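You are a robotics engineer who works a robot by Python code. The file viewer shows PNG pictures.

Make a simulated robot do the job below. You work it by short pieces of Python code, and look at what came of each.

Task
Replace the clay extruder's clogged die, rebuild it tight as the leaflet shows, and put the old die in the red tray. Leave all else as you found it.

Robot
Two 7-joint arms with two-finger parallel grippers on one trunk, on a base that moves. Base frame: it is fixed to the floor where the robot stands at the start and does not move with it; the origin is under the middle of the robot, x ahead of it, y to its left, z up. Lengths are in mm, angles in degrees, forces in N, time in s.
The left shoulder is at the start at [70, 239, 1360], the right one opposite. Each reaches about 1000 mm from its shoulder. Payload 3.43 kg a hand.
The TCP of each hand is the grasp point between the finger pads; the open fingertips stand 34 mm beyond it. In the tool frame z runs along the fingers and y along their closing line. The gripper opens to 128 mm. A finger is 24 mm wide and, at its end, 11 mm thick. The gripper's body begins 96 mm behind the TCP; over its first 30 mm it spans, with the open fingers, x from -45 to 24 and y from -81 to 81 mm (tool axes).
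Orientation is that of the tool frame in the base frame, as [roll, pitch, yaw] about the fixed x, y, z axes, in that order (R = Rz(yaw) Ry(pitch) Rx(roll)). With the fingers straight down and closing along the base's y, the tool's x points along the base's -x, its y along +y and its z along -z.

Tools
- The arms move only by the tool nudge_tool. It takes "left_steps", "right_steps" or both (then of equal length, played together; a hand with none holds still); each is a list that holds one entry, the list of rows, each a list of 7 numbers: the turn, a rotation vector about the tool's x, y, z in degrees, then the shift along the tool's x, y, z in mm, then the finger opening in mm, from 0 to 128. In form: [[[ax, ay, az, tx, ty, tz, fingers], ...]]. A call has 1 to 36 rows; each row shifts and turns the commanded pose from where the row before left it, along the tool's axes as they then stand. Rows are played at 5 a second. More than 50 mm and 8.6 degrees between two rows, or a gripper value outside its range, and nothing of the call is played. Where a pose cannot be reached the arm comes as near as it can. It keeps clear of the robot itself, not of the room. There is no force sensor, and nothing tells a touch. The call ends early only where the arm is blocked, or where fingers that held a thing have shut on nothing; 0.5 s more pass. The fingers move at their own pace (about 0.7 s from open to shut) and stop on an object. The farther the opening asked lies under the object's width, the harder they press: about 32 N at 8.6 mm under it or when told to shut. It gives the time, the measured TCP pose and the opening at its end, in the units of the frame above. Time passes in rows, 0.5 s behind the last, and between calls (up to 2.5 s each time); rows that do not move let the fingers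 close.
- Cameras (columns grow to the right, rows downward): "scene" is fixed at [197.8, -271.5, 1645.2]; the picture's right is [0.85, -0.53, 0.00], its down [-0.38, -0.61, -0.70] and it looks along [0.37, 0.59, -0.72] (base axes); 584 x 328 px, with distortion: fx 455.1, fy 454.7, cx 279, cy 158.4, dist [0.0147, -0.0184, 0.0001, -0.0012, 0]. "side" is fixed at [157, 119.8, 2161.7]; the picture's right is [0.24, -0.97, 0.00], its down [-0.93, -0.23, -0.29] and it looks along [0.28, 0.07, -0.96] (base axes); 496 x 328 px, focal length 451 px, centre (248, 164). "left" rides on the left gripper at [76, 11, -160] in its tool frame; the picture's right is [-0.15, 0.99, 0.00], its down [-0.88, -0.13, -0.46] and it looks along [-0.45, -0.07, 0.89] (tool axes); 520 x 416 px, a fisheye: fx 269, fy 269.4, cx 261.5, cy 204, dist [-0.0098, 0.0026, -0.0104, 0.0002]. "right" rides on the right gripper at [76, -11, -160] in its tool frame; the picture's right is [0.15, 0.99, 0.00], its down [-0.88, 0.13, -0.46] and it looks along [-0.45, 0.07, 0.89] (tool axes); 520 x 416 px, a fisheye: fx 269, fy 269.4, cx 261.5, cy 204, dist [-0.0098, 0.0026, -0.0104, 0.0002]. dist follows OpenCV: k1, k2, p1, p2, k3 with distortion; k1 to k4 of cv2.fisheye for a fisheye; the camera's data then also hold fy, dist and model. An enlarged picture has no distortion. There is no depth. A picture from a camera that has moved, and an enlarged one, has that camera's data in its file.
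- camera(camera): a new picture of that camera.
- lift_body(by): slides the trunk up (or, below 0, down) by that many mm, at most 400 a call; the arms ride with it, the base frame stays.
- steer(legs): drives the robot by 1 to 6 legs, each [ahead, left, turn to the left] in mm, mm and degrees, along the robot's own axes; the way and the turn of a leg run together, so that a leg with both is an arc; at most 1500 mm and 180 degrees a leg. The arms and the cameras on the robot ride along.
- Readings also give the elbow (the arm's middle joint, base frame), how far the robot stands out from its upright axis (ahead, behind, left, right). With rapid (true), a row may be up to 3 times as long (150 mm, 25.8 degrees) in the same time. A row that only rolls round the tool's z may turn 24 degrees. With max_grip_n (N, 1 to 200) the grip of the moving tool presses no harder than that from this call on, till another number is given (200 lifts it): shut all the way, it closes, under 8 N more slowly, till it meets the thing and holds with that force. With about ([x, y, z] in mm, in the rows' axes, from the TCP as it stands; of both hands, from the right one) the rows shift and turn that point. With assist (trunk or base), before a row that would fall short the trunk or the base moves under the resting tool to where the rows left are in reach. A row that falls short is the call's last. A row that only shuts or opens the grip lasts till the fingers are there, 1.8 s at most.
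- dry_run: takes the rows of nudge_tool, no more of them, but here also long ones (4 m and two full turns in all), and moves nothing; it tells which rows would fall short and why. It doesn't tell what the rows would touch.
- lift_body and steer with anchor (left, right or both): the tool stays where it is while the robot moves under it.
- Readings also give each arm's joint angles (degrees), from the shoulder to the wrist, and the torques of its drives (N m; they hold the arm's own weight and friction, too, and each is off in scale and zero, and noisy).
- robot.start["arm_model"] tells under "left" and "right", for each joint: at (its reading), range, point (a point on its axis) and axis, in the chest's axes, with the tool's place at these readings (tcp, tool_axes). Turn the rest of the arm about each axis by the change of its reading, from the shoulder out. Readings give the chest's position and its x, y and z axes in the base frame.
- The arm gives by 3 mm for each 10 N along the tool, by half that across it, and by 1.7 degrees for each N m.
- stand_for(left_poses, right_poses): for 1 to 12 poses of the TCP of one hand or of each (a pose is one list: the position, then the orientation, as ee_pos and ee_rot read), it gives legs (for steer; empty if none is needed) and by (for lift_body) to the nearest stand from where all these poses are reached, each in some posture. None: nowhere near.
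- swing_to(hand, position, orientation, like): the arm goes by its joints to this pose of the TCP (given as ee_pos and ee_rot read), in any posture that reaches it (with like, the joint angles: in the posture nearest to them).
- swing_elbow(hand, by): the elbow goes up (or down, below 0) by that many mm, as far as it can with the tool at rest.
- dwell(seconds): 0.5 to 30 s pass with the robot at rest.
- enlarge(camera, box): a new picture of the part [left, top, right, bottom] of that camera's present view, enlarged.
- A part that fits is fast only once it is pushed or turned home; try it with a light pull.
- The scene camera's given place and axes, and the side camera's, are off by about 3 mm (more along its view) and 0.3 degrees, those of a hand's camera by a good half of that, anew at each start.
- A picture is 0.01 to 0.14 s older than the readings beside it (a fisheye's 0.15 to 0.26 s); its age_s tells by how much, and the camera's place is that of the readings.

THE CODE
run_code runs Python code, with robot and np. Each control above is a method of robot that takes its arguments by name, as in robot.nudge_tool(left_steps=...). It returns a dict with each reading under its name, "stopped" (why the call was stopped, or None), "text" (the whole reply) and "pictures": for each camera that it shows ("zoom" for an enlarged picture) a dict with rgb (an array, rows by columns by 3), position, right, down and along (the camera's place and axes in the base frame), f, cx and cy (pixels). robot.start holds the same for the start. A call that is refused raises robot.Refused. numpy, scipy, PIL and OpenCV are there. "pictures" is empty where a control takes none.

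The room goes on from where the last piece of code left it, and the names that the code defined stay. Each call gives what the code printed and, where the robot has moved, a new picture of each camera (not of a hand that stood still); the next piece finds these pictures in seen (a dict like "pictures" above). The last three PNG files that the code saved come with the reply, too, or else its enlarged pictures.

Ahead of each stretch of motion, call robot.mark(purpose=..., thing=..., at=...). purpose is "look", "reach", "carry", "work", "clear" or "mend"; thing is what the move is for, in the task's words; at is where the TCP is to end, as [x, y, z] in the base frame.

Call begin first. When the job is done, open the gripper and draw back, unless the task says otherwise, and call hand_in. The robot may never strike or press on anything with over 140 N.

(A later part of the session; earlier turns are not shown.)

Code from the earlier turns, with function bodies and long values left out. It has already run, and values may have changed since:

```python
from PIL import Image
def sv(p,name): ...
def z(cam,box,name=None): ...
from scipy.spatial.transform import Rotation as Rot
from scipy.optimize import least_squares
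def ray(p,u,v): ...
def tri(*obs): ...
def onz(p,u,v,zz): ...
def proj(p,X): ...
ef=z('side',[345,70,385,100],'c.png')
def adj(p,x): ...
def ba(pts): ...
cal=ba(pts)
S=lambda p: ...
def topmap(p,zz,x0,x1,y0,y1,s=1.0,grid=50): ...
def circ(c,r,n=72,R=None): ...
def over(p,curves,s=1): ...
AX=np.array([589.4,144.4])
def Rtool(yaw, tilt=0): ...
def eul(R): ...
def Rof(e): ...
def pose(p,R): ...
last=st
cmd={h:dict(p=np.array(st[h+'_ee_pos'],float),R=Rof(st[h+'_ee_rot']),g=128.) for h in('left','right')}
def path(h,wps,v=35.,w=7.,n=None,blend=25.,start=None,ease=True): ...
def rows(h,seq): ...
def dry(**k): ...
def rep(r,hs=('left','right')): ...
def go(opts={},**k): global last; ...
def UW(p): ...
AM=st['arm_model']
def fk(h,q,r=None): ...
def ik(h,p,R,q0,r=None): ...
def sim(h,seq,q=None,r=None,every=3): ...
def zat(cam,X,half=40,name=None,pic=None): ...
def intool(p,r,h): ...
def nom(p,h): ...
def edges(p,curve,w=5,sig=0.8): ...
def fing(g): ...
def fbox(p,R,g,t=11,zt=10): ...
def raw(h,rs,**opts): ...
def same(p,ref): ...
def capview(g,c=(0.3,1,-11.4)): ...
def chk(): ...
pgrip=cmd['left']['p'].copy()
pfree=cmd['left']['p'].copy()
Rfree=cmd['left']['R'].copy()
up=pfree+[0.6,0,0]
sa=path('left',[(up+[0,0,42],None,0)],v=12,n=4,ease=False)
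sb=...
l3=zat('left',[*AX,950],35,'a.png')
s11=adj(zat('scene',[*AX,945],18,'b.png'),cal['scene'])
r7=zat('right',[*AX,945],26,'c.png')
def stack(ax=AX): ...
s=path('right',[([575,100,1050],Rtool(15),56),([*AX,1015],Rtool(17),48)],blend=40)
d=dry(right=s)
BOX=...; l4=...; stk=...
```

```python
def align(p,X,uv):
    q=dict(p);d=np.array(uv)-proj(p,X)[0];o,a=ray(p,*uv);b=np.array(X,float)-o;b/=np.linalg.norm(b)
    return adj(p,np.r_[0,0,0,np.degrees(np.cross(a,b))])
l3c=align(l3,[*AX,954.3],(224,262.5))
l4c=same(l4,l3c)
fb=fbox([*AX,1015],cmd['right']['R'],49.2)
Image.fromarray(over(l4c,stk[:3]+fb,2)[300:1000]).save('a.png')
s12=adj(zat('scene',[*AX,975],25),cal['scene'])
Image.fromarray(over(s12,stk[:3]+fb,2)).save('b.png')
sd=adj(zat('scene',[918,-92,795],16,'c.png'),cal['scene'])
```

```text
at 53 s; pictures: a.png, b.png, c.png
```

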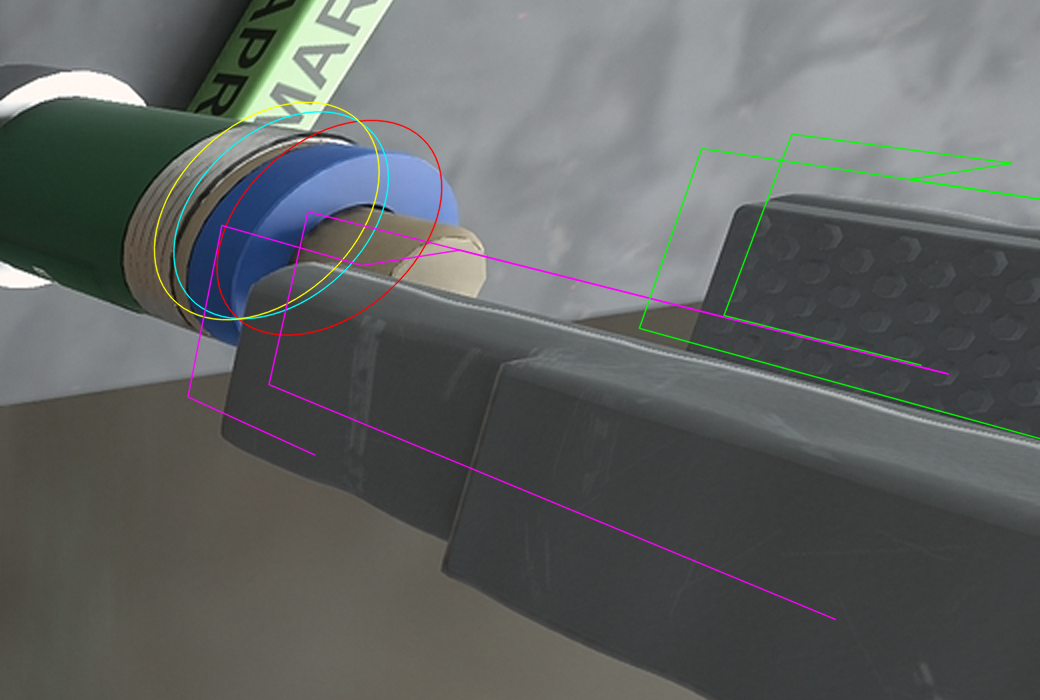

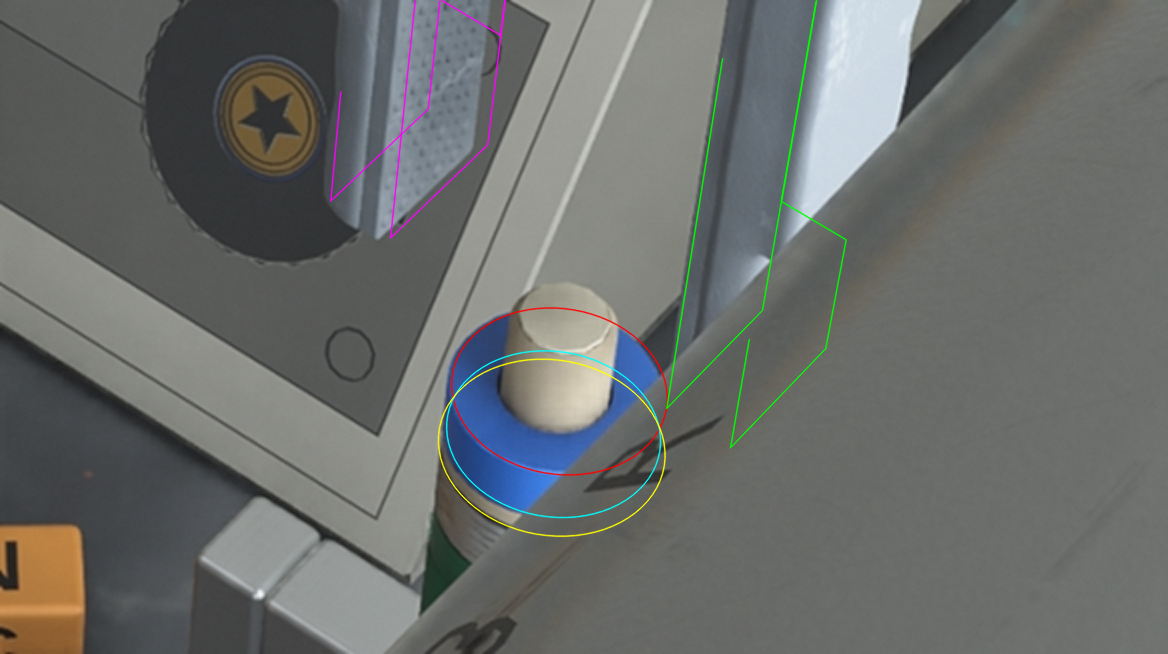

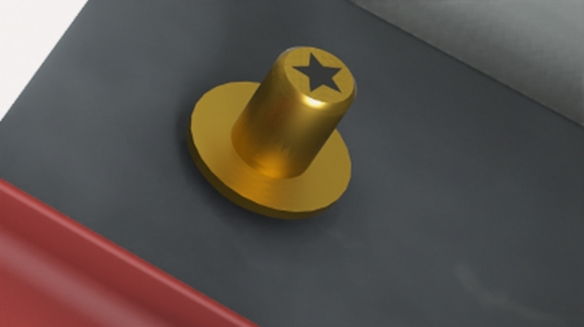

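```python
def arc(c,r,a0=0,a1=360,n=60,R=None):
    t=np.radians(np.linspace(a0,a1,n));P=np.stack([r*np.cos(t),r*np.sin(t),0*t],-1)
    if R is not None:P=P@R.T
    return np.array(c,float)+P
def fit(p,c,parts,free=(0,1),ws=(7,4,2.5),R=np.eye(3),fr=False):
    """parts: (dz,r,a0,a1) arcs about an axis R[:,2] through c; fits c (in R's axes)"""
    c=np.array(c,float);dr=0
    for w in ws:
        E=[]
        for dz,r,a0,a1 in parts:
            e,m=edges(p,arc(c+dz*R[:,2],r+dr,a0,a1,max(8,int(abs(a1-a0)/4)),R),w);E.append(e)
        def res(x):
            cc=c.copy()
            for k,i in enumerate(free):cc=cc+x[k]*R[:,i]
            o=[]
            for (dz,r,a0,a1),e in zip(parts,E):
                D=p['along']+np.outer((e[:,0]-p['cx'])/p['f'],p['right'])+np.outer((e[:,1]-p['cy'])/p['f'],p['down'])
                c2=cc+dz*R[:,2];t=((c2-p['position'])@R[:,2])/(D@R[:,2]);X=p['position']+D*t[:,None]
                o.append(np.linalg.norm(X-c2,axis=1)-r-(x[-1] if fr else 0))
            return np.concatenate(o)
        s=least_squares(res,np.zeros(len(free)+fr),loss='soft_l1',f_scale=0.08)
        for k,i in enumerate(free):c=c+s.x[k]*R[:,i]
        if fr:dr=s.x[-1]
    return c,round(float(np.median(np.abs(s.fun))),3),round(float(dr),2)
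h1=z('right',BOX);n=nom(h1,'right')
c,e,dr=fit(n,[-0.8,1.1,60.7],[(0,16,100,260),(10.1,16,-70,70)],fr=True);print(c,e,dr)
Image.fromarray(over(n,[circ(c,16+dr),circ(c+[0,0,10.1],16+dr),circ(c+[0,0,13.3],17),circ(c,8.5),circ(c+[0,0,26.3],17)]+fing(49.2),2)).save('a.png')
sdd=S(zat('side',[918,-92,795],18,'b.png'))
print('die top',tri((sd,319,74),(S(ef),275,137)),'flange',tri((sd,270.5,146),(S(ef),255,178)))
l4=zat('left',[*AX,965],45)
Image.fromarray(over(l4,stk[:3]+fb,2)[300:1000]).save('c.png')
```

```text
[-0.29  1.14 60.7 ] 0.116 0.31
die top (array([916.94, -91.9 , 818.4 ]), [1.1, 1.1]) flange (array([916.55, -92.27, 791.88]), [0.9, 0.9])
at 53 s; pictures: a.png, b.png, c.png
```

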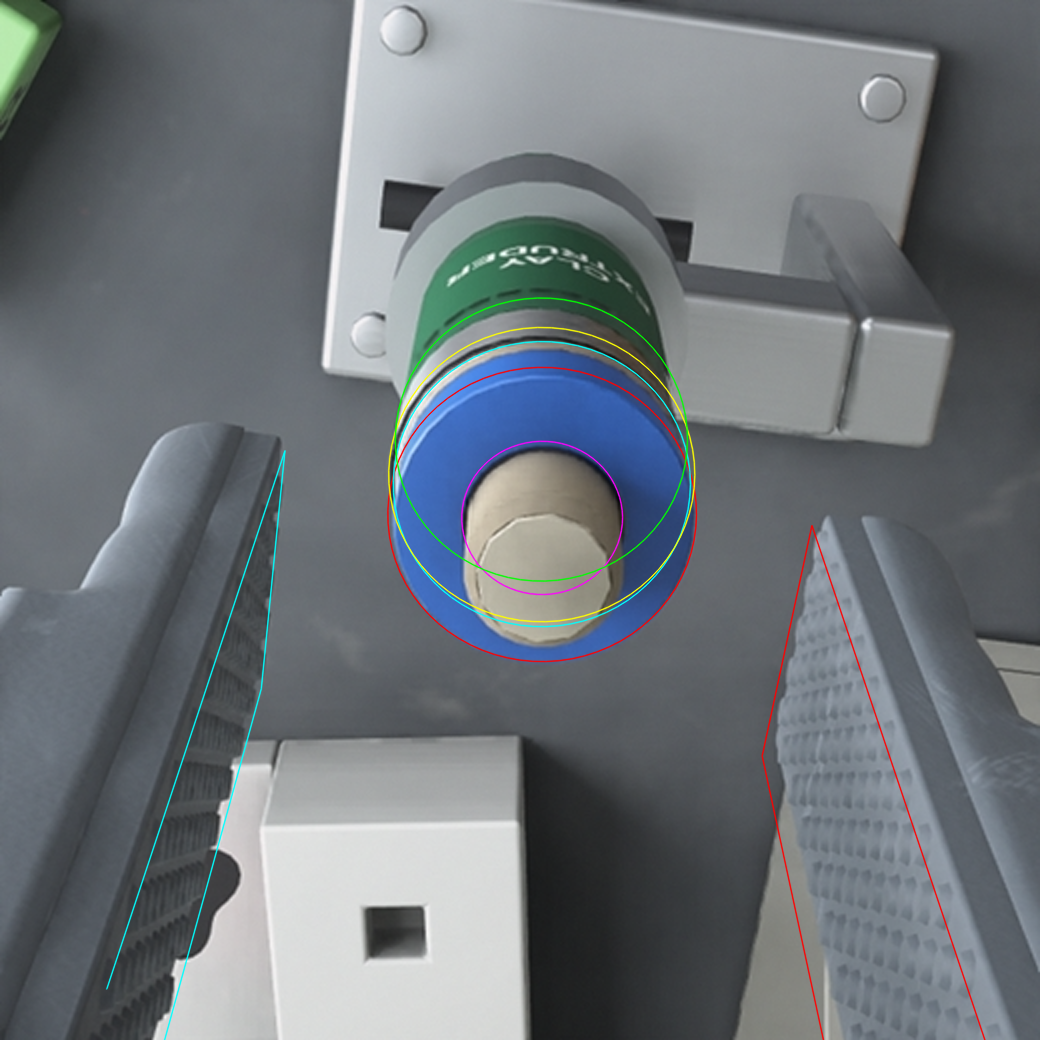

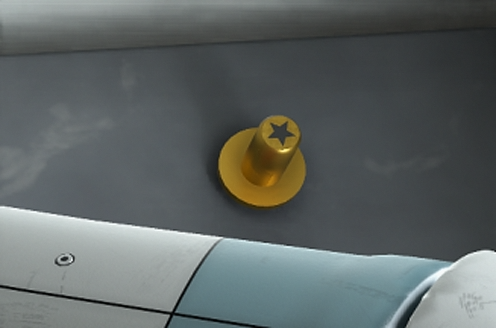

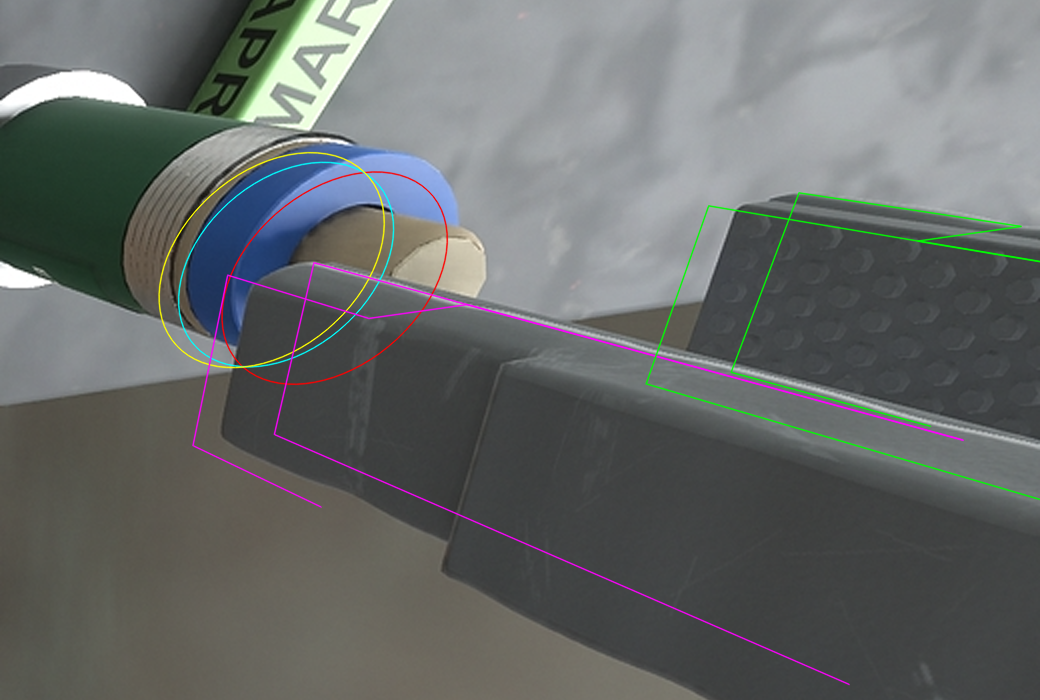

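```python
R=cmd['right']['R'];p=cmd['right']['p']+R@np.array([-2.2,0.75,0]);p[2]=979.4
r=go(right=path('right',[(p,None,42)],v=20))
h2=z('right',BOX);n=nom(h2,'right');c2=dict(cmd['right'])
c,e,dr=fit(n,[0.9,0.4,26.3],[(0,16,110,250),(0,16,-60,60)],ws=(4,3,2),fr=True);print(c,e,dr)
def stk_t(c,dr=0):return [circ(c,16+dr),circ(c+[0,0,10.1],16+dr),circ(c+[0,0,13.3],17),circ(c,8.5),circ(c+[0,0,26.3],17)]
Image.fromarray(over(n,stk_t(c,dr)+fing(last['right_opening']),2)).save('a.png')
l5=zat('left',[*AX,955],35,'b.png');zat('side',[*AX,955],18,'c.png')
```

```text
right t 55.6 pos [591.5, 143.9, 979.7] rot [179.9, -0.2, -163.1] err [ 0.22 -1.86  0.3 ] [ 0.04  0.22 -0.1 ] open 42.7 
   q [94.6, -9.5, -121.7, 72.7, 105.6, -60.8, 59.9] tau [26.31, 1.38, 9.05, -4.49, 0.03, -0.01, 0.12] elbow [488.0, -142.5, 1375.9] uw [ 422.94 -281.86]
[ 0.77  1.78 26.3 ] 0.081 -0.13
at 56 s; pictures: scene, right, side, a.png, b.png, c.png
```

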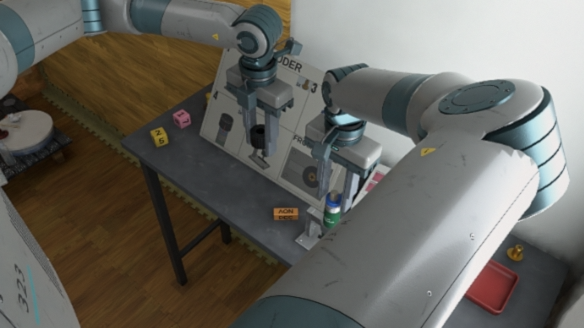

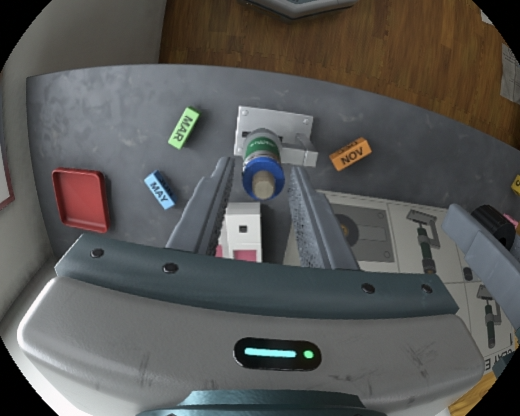

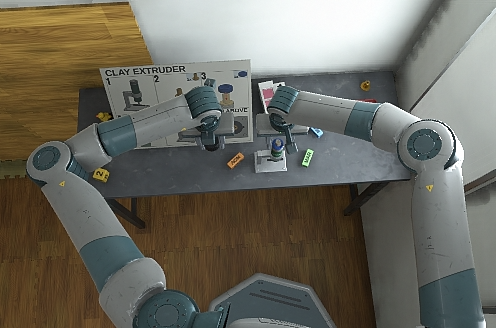

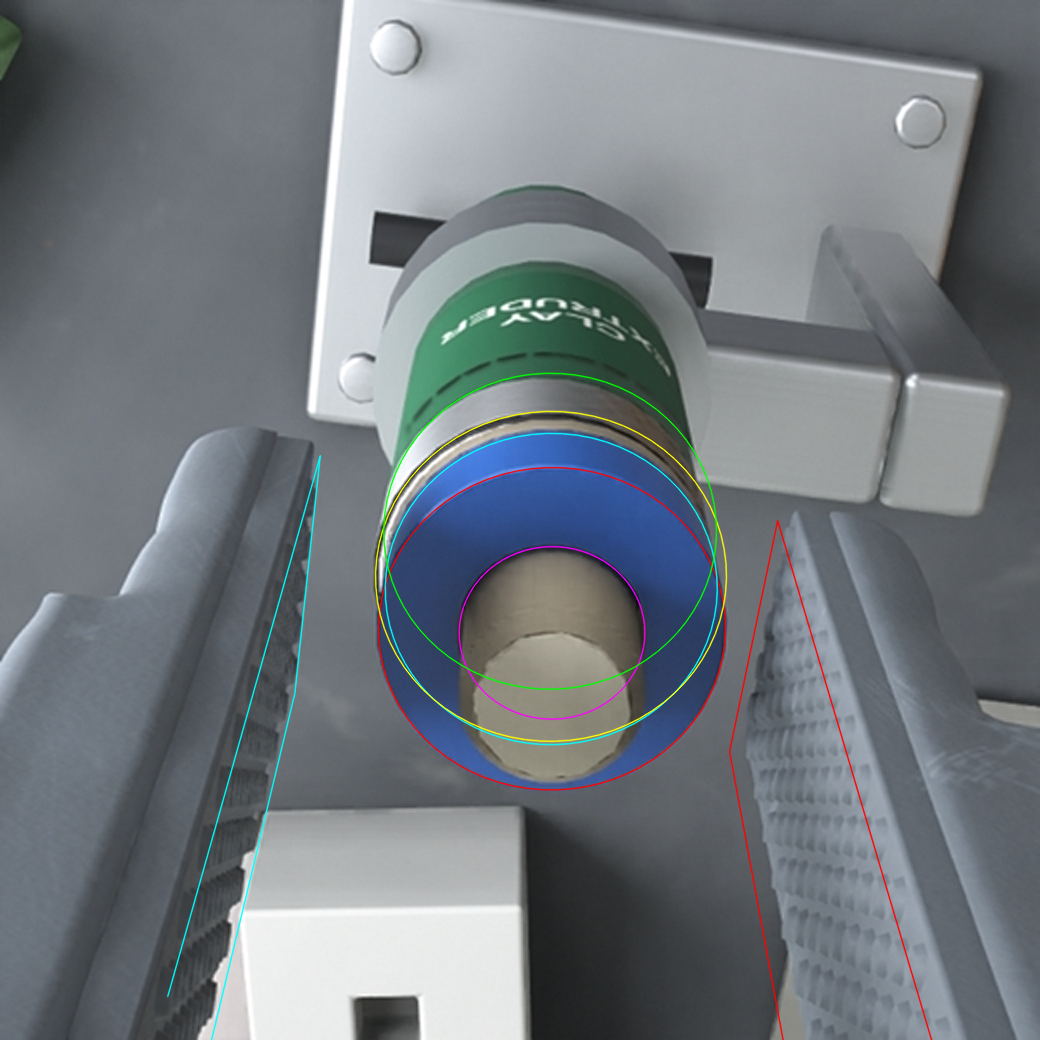

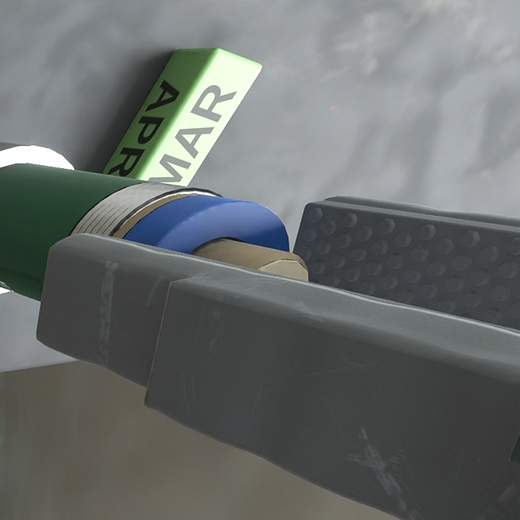

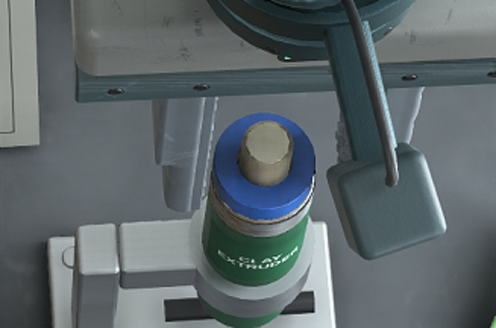

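```python
s13=adj(zat('scene',[*AX,952],16),cal['scene'])
R=cmd['right']['R'];tc=np.array([*AX,980.6])+R@np.array([0.5,-1.4,0])
Image.fromarray(over(s13,stk[:3]+fbox(tc,R,44.7),2)).save('a.png')
```

```text
at 56 s; pictures: a.png
```

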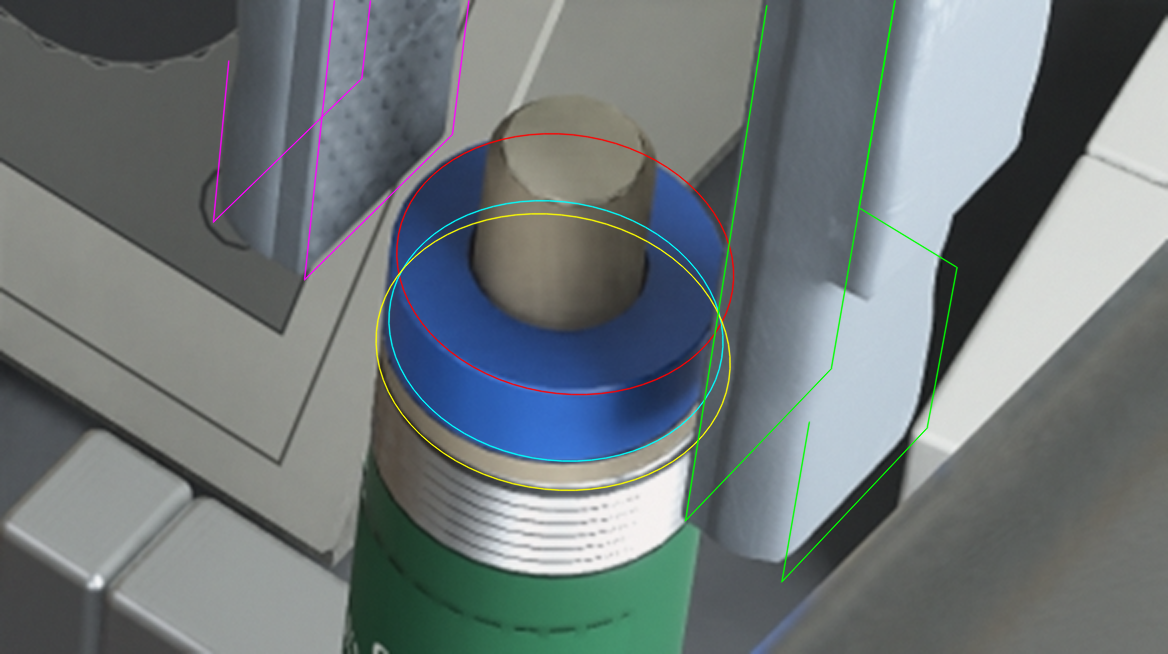

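```python
r=raw('right',[[0,0,0,0,1.3,0,37],[0,0,0,0,0,0,0]],max_grip_n=20)
h3=z('right',BOX);c3=dict(cmd['right']);rd3=last
RING=[(0,16,130,230),(0,16,-50,50)]
print(fit(nom(h3,'right'),[0.8,0.5,26.3],RING,ws=(4,3,2),fr=True))
robot.mark(purpose='carry',thing='blue spacer ring (lift off, set on the table)',at=[630,-40,816])
r=raw('right',[[0,0,0,0,0,-4,0],[0,0,0,0,0,-9,0],[0,0,0,0,0,-10,0],[0,0,0,0,0,-8,0]])
h4=z('right',BOX);c4=dict(cmd['right']);rd4=last
print(fit(nom(h4,'right'),[0.8,0.5,26.3],RING,ws=(4,3,2),fr=True))
Image.fromarray(np.hstack([h3['rgb'],h4['rgb']])).save('a.png')
s14=adj(zat('scene',[*AX,965],18,'b.png'),cal['scene']);d14=S(zat('side',[*AX,965],18,'c.png'))
```

```text
right t 56.4 pos [590.0, 145.1, 979.6] rot [179.8, -0.1, -163.1] err [-0.9 -1.9  0.2] [ 0.16  0.15 -0.1 ] open 30.9 
   q [94.5, -9.5, -121.6, 72.8, 105.4, -60.6, 60.1] tau [26.67, 3.76, 9.2, -4.6, 0.06, 0.09, 0.12] elbow [486.6, -138.8, 1372.2] uw [ 422.72 -277.91]
(array([ 0.07,  0.34, 26.3 ]), 0.094, -0.15)
right t 57.6 pos [590.1, 145.0, 1009.6] rot [179.9, -0.1, -163.0] err [-0.8 -2.  -0.8] [ 0.07  0.12 -0.  ] open 30.9 
   q [97.0, -8.5, -119.6, 74.5, 106.3, -62.7, 60.3] tau [26.63, 2.62, 9.27, -5.57, 0.22, -0.11, 0.1] elbow [489.5, -147.3, 1393.7] uw [ 422.94 -286.88]
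(array([ 0.06,  0.3 , 26.3 ]), 0.049, -0.18)
at 58 s; pictures: scene, right, side, a.png, b.png, c.png
```

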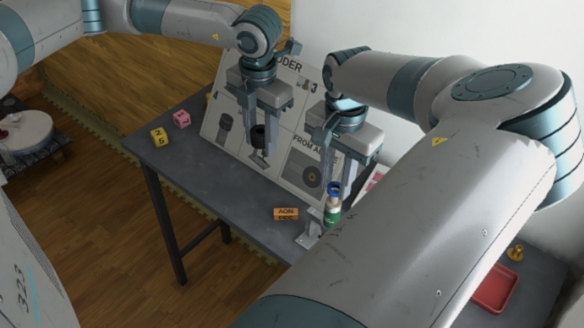

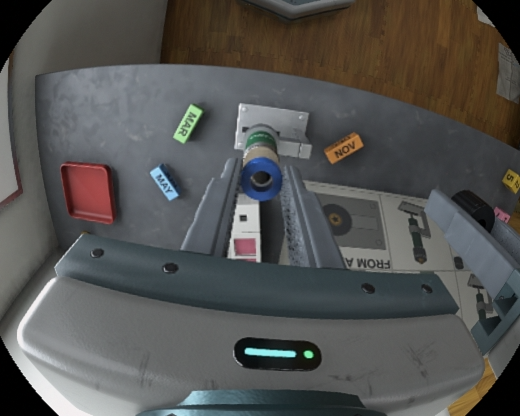

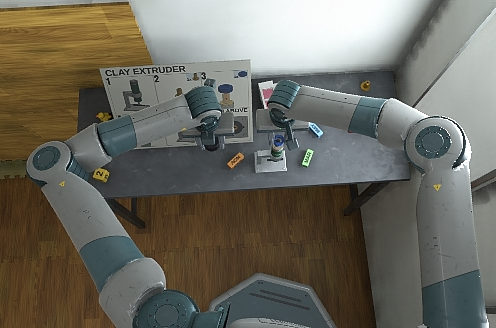

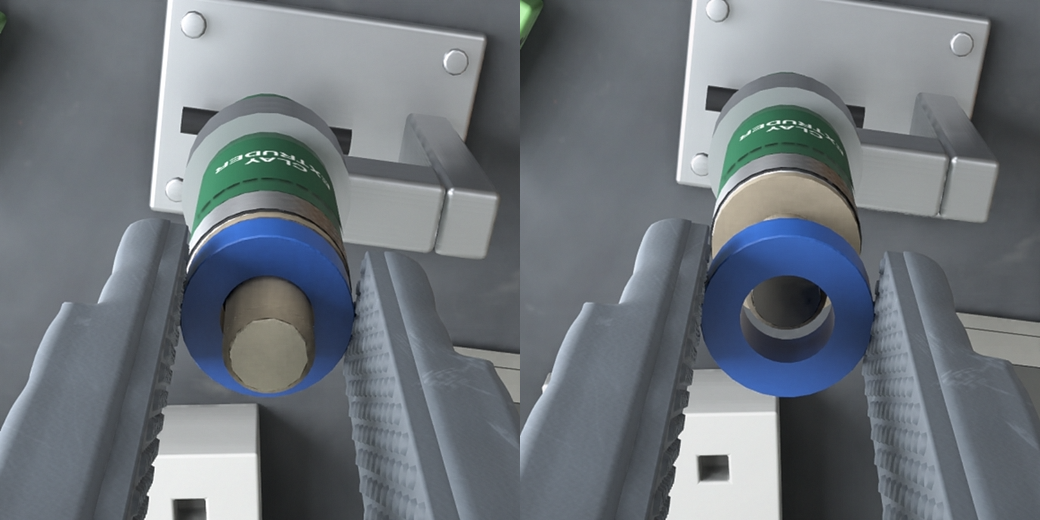

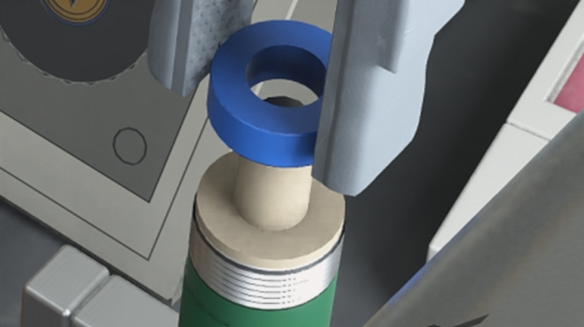

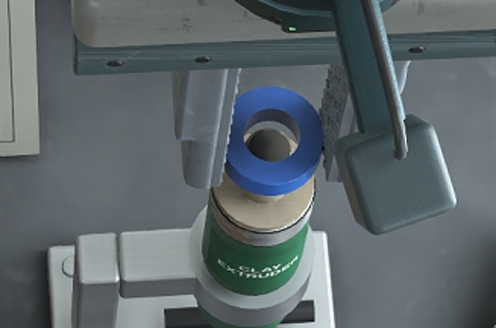

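```python
PR=np.array([630.,-40,814])
s=path('right',[(cmd['right']['p']+[8,-35,6],None,0),([622,-15,960],None,0),(PR+[0,0,60],None,0),(PR+[0,0,8],None,0)],v=32,blend=40)
s+=[(PR+[0,0,3],s[-1][1],0),(PR,s[-1][1],0)]
r=go(right=s)
h5=z('right',BOX,'a.png');print(fit(nom(h5,'right'),[0.1,0.3,26.3],RING,ws=(4,3,2),fr=True))
zat('left',PR-[0,0,30],18,'b.png');zat('side',PR-[0,0,30],20,'c.png')
```

```text
right t 60.7 pos [625.0, -23.4, 929.7] rot [-179.9, -0.1, -163.0] err [ -5.   16.6 115.7] [-0.12  0.07  0.  ] open 30.9 
   q [94.8, 6.6, -130.5, 82.9, 101.6, -51.3, 53.5] tau [27.97, 2.44, 7.89, -2.58, 0.19, 0.1, 0.25] elbow [500.7, -263.2, 1375.6] uw [ 398.97 -400.8 ]
STOPPED stopped in row 10 (right hand): the arm was blocked; the commanded pose is now the measured one t: 60.7
left_ee_pos: [533.8, 321.2, 1009.9]
left_ee_rot: [-179.9, -0.1, 16.8]
left_opening: 42.4
left_joint angles: [62.8, 56.2, -71.7, 114.2, -105.8, 91.7, 72.2]
left_joint torques: [19.57, 6.55, 9.49, 2.4, 0.15, -0.14, 0.14]
left_elbow: [311.8, 578.7, 1248.2]
right_ee_pos: [625.0, -23.4, 929.7]
right_ee_rot: [-179.9, -0.1, -163.0]
right_opening: 30.9
right_joint angles: [94.8, 6.6, -130.5, 82.9, 101.6, -51.3, 53.5]
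right_joint torques: [27.97, 2.44, 7.89, -2.58, 0.19, 0.1, 0.25]
right_elbow: [500.7, -263.2, 1375.6]
right joints allow a turn about the tool's z of: [120.0, -220.0]
trunk travel left (down, up): [-840.0, 100.0]
robot x, y, heading: [0.5, 1.2, 0.2]
stands out: [677.0, 299.0, 660.0, 343.0]
chest position: [7.7, 2.2, 1358.8]
chest axes: [[1.0, -0.0004, -0.005], [0.0004, 1.0, -0.0016], [0.005, 0.0016, 1.0]]
stopped in row 10 (right hand): the arm was blocked; the commanded pose is now the measured one
(array([ 0.19,  0.24, 26.3 ]), 0.05, -0.07)
at 61 s; pictures: scene, right, side, a.png, b.png, c.png
```

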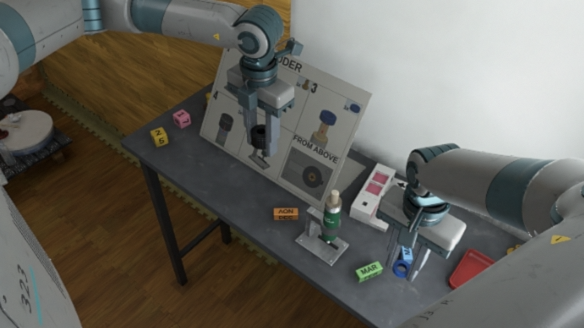

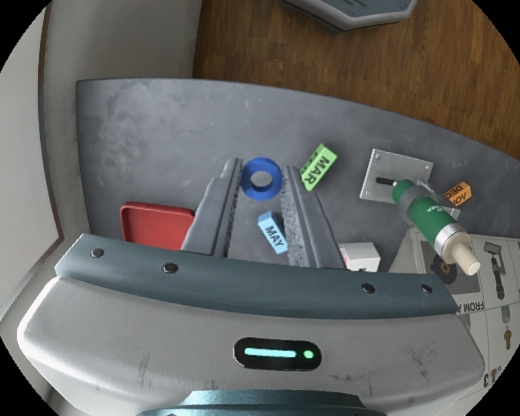

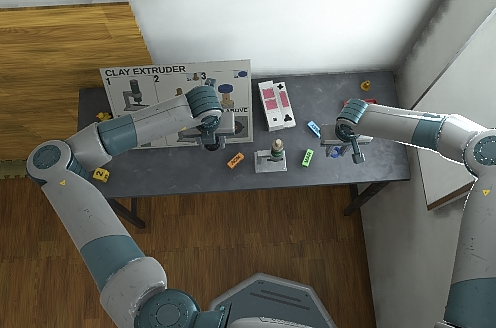

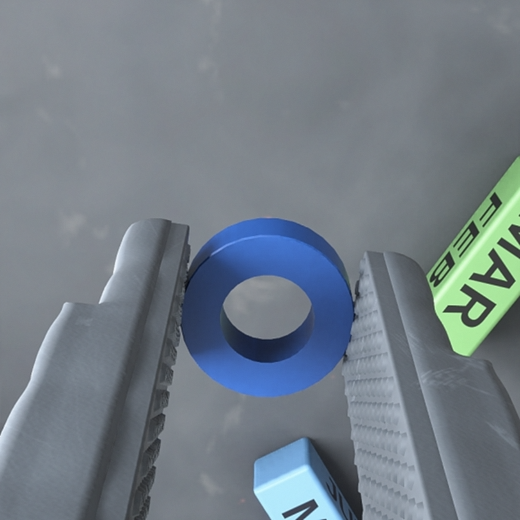

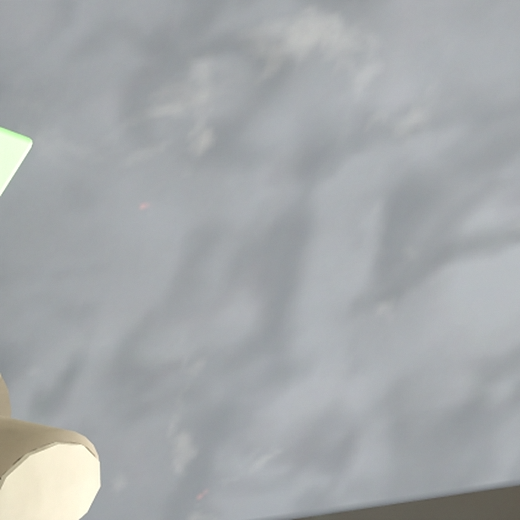

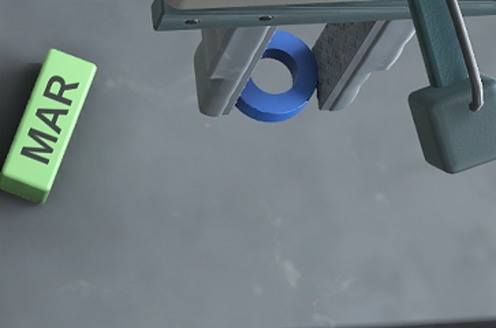

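```python
cmd['right']=dict(p=np.array(last['right_ee_pos'],float),R=Rtool(17),g=0)
w4=S(z('side',[380,40,496,260],'a.png'))
w5=z('right',[0,40,160,330],'b.png')
z('side',[330,0,496,328],'c.png')
print([ (i+1,x[0].round(0)) for i,x in enumerate(s)])
q=sim('right',s,q=rd4['right_joint angles'],every=1)
P=fk('right',last['right_joint angles']);print(P[2],[UW(x) for x in P[2]],P[3])
```

```text
[(1, array([ 593.,  136., 1012.])), (2, array([ 598.,  114., 1014.])), (3, array([ 604.,   86., 1005.])), (4, array([609.,  57., 992.])), (5, array([614.,  29., 980.])), (6, array([619.,   3., 965.])), (7, array([623., -16., 945.])), (8, array([626., -27., 917.])), (9, array([629., -36., 887.])), (10, array([630., -40., 856.])), (11, array([630., -40., 833.])), (12, array([630., -40., 822.])), (13, array([630., -40., 817.])), (14, array([630., -40., 814.]))]
0 [  97.   -8. -120.   74.  106.  -63.   59.] 0.0 [ 492. -152. 1393.] [ 424. -292.]
1 [  98.   -5. -120.   77.  106.  -62.   59.] 0.0 [ 495. -172. 1398.] [ 421. -312.]
2 [  97.   -2. -121.   79.  105.  -61.   58.] 0.0 [ 498. -195. 1397.] [ 417. -335.]
3 [  97.    1. -122.   81.  103.  -60.   58.] 0.0 [ 500. -218. 1392.] [ 412. -357.]
4 [  96.    4. -124.   83.  102.  -58.   57.] 0.0 [ 501. -239. 1387.] [ 407. -378.]
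5 [  95.    6. -125.   83.  101.  -57.   55.] 0.0 [ 501. -259. 1380.] [ 401. -397.]
6 [  94.    8. -126.   83.  100.  -55.   54.] 0.0 [ 501. -270. 1368.] [ 397. -408.]
7 [  91.    8. -127.   81.   98.  -54.   53.] 0.0 [ 501. -273. 1348.] [ 396. -411.]
8 [  88.    8. -128.   78.   97.  -52.   51.] 0.0 [ 500. -273. 1326.] [ 395. -410.]
9 [  85.    7. -129.   75.   96.  -51.   50.] 0.0 [ 497. -269. 1303.] [ 394. -405.]
10 [  83.    7. -129.   72.   96.  -50.   49.] 0.0 [ 495. -263. 1284.] [ 394. -399.]
11 [  82.    6. -129.   71.   96.  -49.   48.] 0.0 [ 493. -260. 1276.] [ 393. -396.]
12 [  81.    6. -130.   70.   96.  -49.   48.] 0.0 [ 493. -259. 1271.] [ 393. -394.]
13 [  81.    6. -130.   69.   96.  -49.   48.] 0.0 [ 492. -258. 1269.] [ 392. -393.]
[[  72.54 -163.13 1359.14]
 [  72.45 -239.33 1359.08]
 [ 199.72 -254.06 1369.66]
 [ 501.21 -264.   1373.28]
 [ 560.93 -191.54 1311.17]
 [ 620.99  -23.31 1168.06]
 [ 621.13  -23.29 1113.05]] [array([  20.42, -177.31]), array([  -2.44, -249.98]), array([ 114.57, -302.09]), array([ 399.22, -401.72]), array([ 477.85, -350.45]), array([ 585.45, -207.91]), array([ 585.59, -207.94])] [[-0.   -1.    0.  ]
 [ 0.08 -0.   -1.  ]
 [ 0.99 -0.12  0.08]
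 [ 0.01  0.65  0.76]
 [ 0.26  0.74 -0.63]
 [ 0.94 -0.33  0.  ]
 [ 0.   -0.   -1.  ]]
at 61 s; pictures: a.png, b.png, c.png
```

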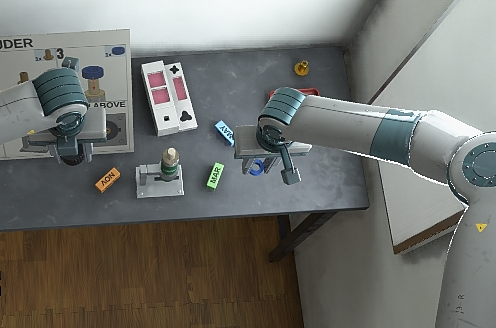

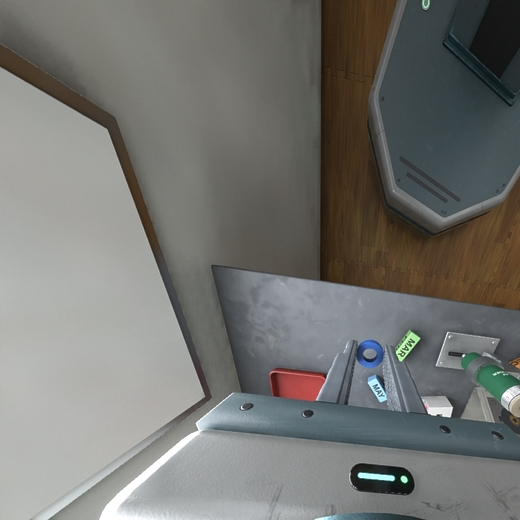

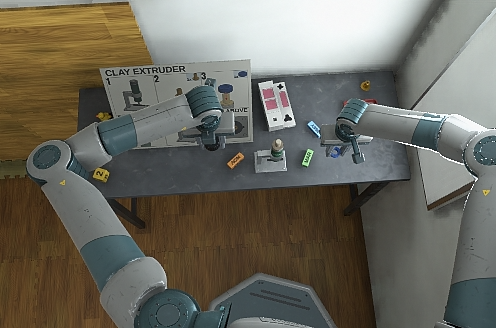

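```python
def chest(x,y,hd,zc=1359):
    Rz=Rot.from_euler('z',hd,degrees=True).as_matrix();return {'chest position':np.array([x,y,zc])+Rz@[6,0,0],'chest axes':Rz.T}
qr=last['right_joint angles'];ql=last['left_joint angles']
pr=fk('right',qr)[:2];pl=fk('left',ql)[:2]
B=(35,240,17)
for f in np.linspace(0,1,9):
    ch=chest(*(np.array(B)*f));qr,e=ik('right',*pr,qr,ch);ql,e2=ik('left',*pl,ql,ch)
    a=fk('right',qr,ch)[2][3];b=fk('left',ql,ch)[2][3];print(round(f,2),qr.round(),UW(a).round(),a[2].round(),'|',ql.round(),UW(b).round(),b[2].round())
ND=np.array([917,-92,805.])
Rn=Rtool(-5,25)
wp=[(PR,Rtool(17),0),(PR+[0,0,150],Rtool(17),0),([*AX,1015],Rtool(17,25),0),([700,-60,960],Rtool(5,25),0),([700,-60,830],Rtool(5,25),0),(ND-Rn[:,2]*90,Rn,0),(ND-Rn[:,2]*22,Rn,0),([815,-100,840],Rn,0)]
c=cmd['right'];q=qr
for w in wp:
    sg=path('right',[w],start=c);print('->',np.round(w[0]));q=sim('right',sg,q,ch,every=4);c=dict(p=sg[-1][0],R=sg[-1][1],g=0)
print('left');sim('left',path('left',[([*AX,1020],Rtool(250),0),([*AX,955],Rtool(250),0)]),ql,ch,every=4)
sc=adj(z('scene',[190,15,390,215],'a.png'),cal['scene']);sdv=S(z('side',[60,40,280,240],'b.png'))
```

```text
0.0 [  94.    6. -130.   82.  102.  -51.   53.] [ 398. -401.] 1372.0 | [  63.   56.  -72.  114. -106.   91.   72.] [468. 457.] 1249.0
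0.12 [  96.   12. -133.   88.  100.  -49.   55.] [ 409. -400.] 1383.0 | [  64.   50.  -73.  114. -107.   93.   75.] [488. 465.] 1237.0
0.25 [  98.   18. -135.   93.   97.  -47.   57.] [ 419. -397.] 1393.0 | [  64.   44.  -74.  113. -108.   95.   78.] [506. 470.] 1228.0
0.38 [  99.   24. -138.   97.   95.  -46.   58.] [ 426. -394.] 1401.0 | [  65.   38.  -75.  112. -108.   97.   81.] [522. 474.] 1220.0
0.5 [ 101.   30. -140.  101.   92.  -44.   58.] [ 431. -390.] 1408.0 | [  66.   32.  -76.  111. -109.   98.   84.] [537. 476.] 1213.0
0.62 [ 103.   36. -143.  105.   89.  -43.   58.] [ 434. -385.] 1413.0 | [  66.   26.  -77.  110. -110.   99.   86.] [549. 478.] 1207.0
0.75 [ 104.   42. -146.  108.   87.  -43.   57.] [ 434. -380.] 1417.0 | [  67.   20.  -78.  107. -110.  100.   88.] [560. 479.] 1203.0
0.88 [ 105.   50. -147.  110.   84.  -45.   56.] [ 425. -381.] 1410.0 | [  67.   14.  -79.  105. -111.  100.   89.] [568. 479.] 1200.0
1.0 [ 106.   58. -147.  112.   81.  -47.   53.] [ 410. -380.] 1401.0 | [  67.    8.  -80.  102. -111.  101.   90.] [575. 480.] 1199.0
-> [630. -40. 814.]
0 [ 104.   58. -147.  110.   81.  -46.   52.] 0.0 [ 510. -235. 1394.] [ 416. -377.]
4 [  91.   53. -146.   99.   78.  -36.   52.] 0.0 [ 532. -206. 1337.] [ 446. -356.]
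5 [  89.   52. -146.   98.   78.  -35.   52.] 0.0 [ 533. -203. 1330.] [ 448. -353.]
-> [630. -40. 964.]
0 [  91.   53. -146.   99.   78.  -36.   52.] 0.0 [ 531. -207. 1337.] [ 445. -356.]
4 [ 107.   60. -147.  110.   83.  -47.   48.] 0.0 [ 498. -249. 1399.] [ 400. -387.]
6 [ 111.   62. -147.  112.   85.  -51.   47.] 0.0 [ 486. -260. 1413.] [ 386. -393.]
-> [ 589.  144. 1015.]
0 [ 111.   61. -147.  114.   83.  -51.   50.] 0.0 [ 487. -258. 1414.] [ 388. -392.]
4 [ 106.   56. -137.  130.   54.  -56.   86.] 0.0 [ 519. -221. 1408.] [ 429. -366.]
7 [ 101.   49. -131.  136.   42.  -65.  102.] 0.0 [ 550. -174. 1396.] [ 473. -330.]
-> [700 -60 960]
0 [ 101.   50. -132.  136.   42.  -64.  101.] 0.0 [ 545. -184. 1395.] [ 465. -338.]
4 [ 103.   63. -138.  126.   42.  -54.   89.] 0.0 [ 487. -263. 1385.] [ 386. -396.]
8 [ 104.   69. -141.  114.   47.  -45.   79.] 0.0 [ 454. -295. 1378.] [ 345. -417.]
-> [700 -60 830]
0 [ 103.   68. -141.  113.   46.  -44.   81.] 0.0 [ 458. -292. 1373.] [ 350. -415.]
4 [  84.   62. -136.  103.   32.  -36.   94.] 0.0 [ 491. -256. 1314.] [ 391. -391.]
5 [  82.   61. -136.  101.   30.  -36.   95.] 0.0 [ 493. -253. 1307.] [ 395. -388.]
-> [879. -89. 887.]
0 [  83.   60. -136.  100.   32.  -35.   94.] 0.0 [ 496. -249. 1310.] [ 399. -386.]
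4 [  91.   52. -142.   82.   59.  -27.   79.] 0.0 [ 536. -200. 1337.] [ 451. -351.]
7 [  90.   48. -140.   69.   81.  -26.   60.] 0.0 [ 552. -171. 1334.] [ 476. -328.]
-> [908. -91. 825.]
0 [  88.   47. -139.   67.   83.  -26.   58.] 0.0 [ 555. -165. 1324.] [ 480. -323.]
3 [  77.   42. -132.   51.   96.  -24.   42.] 0.0 [ 559. -133. 1262.] [ 494. -294.]
-> [ 815 -100  840]
0 [  78.   43. -134.   55.   92.  -23.   48.] 0.0 [ 558. -140. 1272.] [ 490. -301.]
4 [  83.   54. -134.   79.   58.  -28.   78.] 0.0 [ 525. -212. 1306.] [ 437. -359.]
left
0 [  67.    7.  -80.  100. -111.  101.   92.] 0.0 [ 408.  622. 1198.] [575. 471.]
4 [  66.   -5.  -78.   88. -115.  102.  115.] 0.0 [ 426.  537. 1193.] [567. 385.]
8 [  65.  -17.  -76.   72. -120.  102.  136.] 0.0 [ 429.  444. 1198.] [542. 295.]
11 [  61.  -18.  -79.   67. -123.   96.  134.] 0.0 [ 417.  435. 1173.] [527. 290.]
at 61 s; pictures: a.png, b.png
```

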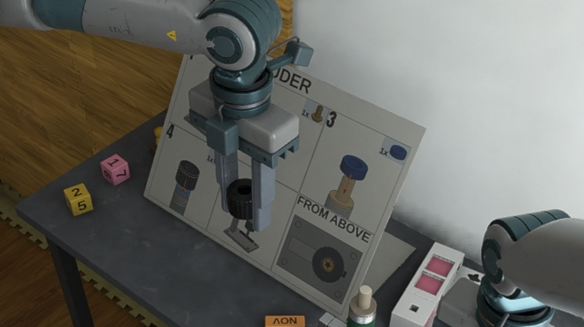

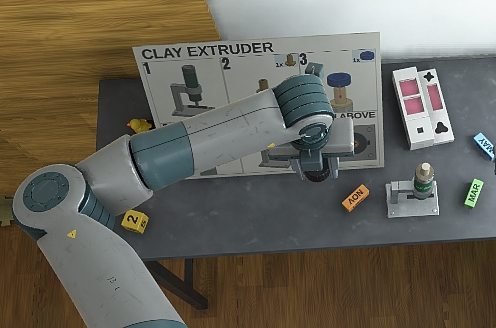

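```python
def rod(a,t):
    K=np.array([[0,-a[2],a[1]],[a[2],0,-a[0]],[-a[1],a[0],0]]);return np.eye(3)+np.sin(t)*K+(1-np.cos(t))*K@K
MM={h:dict(ax=np.array(AM[h]['axis'])/np.linalg.norm(AM[h]['axis'],axis=1)[:,None],pt=np.array(AM[h]['point']),at=np.array(AM[h]['at']),tcp=np.array(AM[h]['tcp']),T=np.array(AM[h]['tool_axes']).T,rg=np.array(AM[h]['range'])) for h in AM}
def fk(h,q,r=None):
    r=r or last;m=MM[h];R=np.eye(3);t=np.zeros(3);pts=np.zeros((7,3));axs=np.zeros((7,3));d=np.radians(np.array(q)-m['at'])
    for i in range(7):
        pts[i]=R@m['pt'][i]+t;axs[i]=R@m['ax'][i];R=R@rod(m['ax'][i],d[i]);t=pts[i]-R@m['pt'][i]
    C=np.array(r['chest axes']).T;c=np.array(r['chest position'])
    return C@(R@m['tcp']+t)+c,C@R@m['T'],pts@C.T+c,axs@C.T
def ik(h,p,R,q0,r=None,fix3=None):
    q=np.array(q0,float);lo,hi=MM[h]['rg'].T
    if fix3 is not None:q[2]=fix3
    for it in range(40):
        a,A,pts,axs=fk(h,q,r);E=R@A.T;er=.5*np.array([E[2,1]-E[1,2],E[0,2]-E[2,0],E[1,0]-E[0,1]])
        e=np.r_[p-a,300*er];ne=np.linalg.norm(e)
        if ne<.3:break
        if ne>40:e=e*40/ne
        J=np.r_[np.cross(axs,a-pts).T,300*axs.T]
        if fix3 is not None:J[:,2]=0
        for k in range(2):
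            dq=np.degrees(J.T@np.linalg.solve(J@J.T+25*np.eye(6),e));bad=((q+dq<lo+2)&(dq<0))|((q+dq>hi-2)&(dq>0))
            if not bad.any():break
            J[:,bad]=0
        q=np.clip(q+dq,lo,hi)
    return q,ne
print('leaflet top right',tri((sc,441,113),(sdv,380,33)))
import itertools,time
def XY(u,w):return np.array([.954*u-.299*w,.299*u+.954*w])
def evalst(bu,bw,hd,zc,yaw,tilt,PRx,POx,q3s=(-140,-120),verb=False):
    ch=chest(*XY(bu,bw),hd,zc);Rn=Rtool(yaw,tilt);zt=Rn[:,2]
    poses=[(cmd['right']['p'],Rtool(17)),([*PRx,814],Rtool(17)),([*(np.array(PRx)+AX)/2,1000],Rtool(17)),([*AX,1010],Rtool(17)),(np.array([*AX,985])-22*zt,Rn),(np.array([*POx,805])-22*zt,Rn),(ND-22*zt,Rn),(ND-22*zt+[-30,30,80],Rn),(np.array([815,-90,850])-22*zt,Rn)]
    out=[];worst=0;q4=200
    for q3 in q3s:
        q=last['right_joint angles'];ws=[]
        for p,R in poses:
            q,e=ik('right',np.array(p,float),R,q,ch,q3);worst=max(worst,e);q4=min(q4,q[3]);ws.append(UW(fk('right',q,ch)[2][3])[1])
            if verb:print(q3,q.round(),round(e,1),round(ws[-1]))
        out.append(np.array(ws).round())
    return out,round(worst,1),round(q4)
t0_=time.time();res=[]
for bu,bw,hd,zc in itertools.product((0,70,140),(120,200,280),(0,17),(1360,1220)):
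    o,wst,q4=evalst(bu,bw,hd,zc,0,30,(680,85),(790,50),q3s=(-128,))
    if wst<1:print(bu,bw,hd,zc,o,q4)
print(time.time()-t0_)
```

```text
leaflet top right (array([ 772.91,  262.36, 1075.24]), [11.8, 11.8])
0 120 17 1360 [array([-404., -268., -302., -285., -278., -297., -273., -343., -393.])] 25
0 120 17 1220 [array([-421., -306., -309., -289., -280., -337., -354., -377., -428.])] 54
0 200 17 1220 [array([-379., -273., -285., -274., -286., -302., -283., -319., -372.])] 42
70 120 0 1360 [array([-403., -274., -294., -273., -265., -305., -277., -348., -400.])] 24
70 120 0 1220 [array([-409., -303., -287., -261., -239., -336., -358., -376., -427.])] 54
70 120 17 1360 [array([-438., -313., -334., -308., -280., -339., -364., -398., -435.])] 58
70 120 17 1220 [array([-455., -345., -339., -312., -276., -375., -413., -427., -467.])] 75
70 200 0 1220 [array([-371., -272., -267., -250., -254., -302., -289., -321., -374.])] 42
70 200 17 1360 [array([-396., -281., -314., -299., -294., -304., -296., -342., -380.])] 47
70 200 17 1220 [array([-413., -316., -321., -304., -297., -342., -351., -372., -411.])] 67
70 280 17 1360 [array([-341., -237., -282., -276., -290., -256., -193., -272., -313.])] 22
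70 280 17 1220 [array([-357., -275., -289., -282., -299., -297., -275., -305., -345.])] 53
140 120 0 1360 [array([-438., -320., -322., -293., -268., -348., -373., -403., -442.])] 58
140 120 0 1220 [array([-441., -341., -311., -275., -225., -373., -416., -423., -465.])] 75
140 120 17 1360 [array([-466., -347., -357., -323., -269., -372., -415., -440., -469.])] 76
140 200 0 1360 [array([-398., -288., -306., -288., -286., -313., -306., -348., -388.])] 47
140 200 0 1220 [array([-405., -314., -299., -275., -261., -342., -356., -371., -413.])] 67
140 280 0 1360 [array([-345., -245., -277., -268., -286., -266., -206., -280., -322.])] 24
140 280 0 1220 [array([-353., -275., -272., -260., -275., -299., -282., -307., -348.])] 54
0.5268111228942871
at 61 s; pictures: none, as the robot has not moved
```

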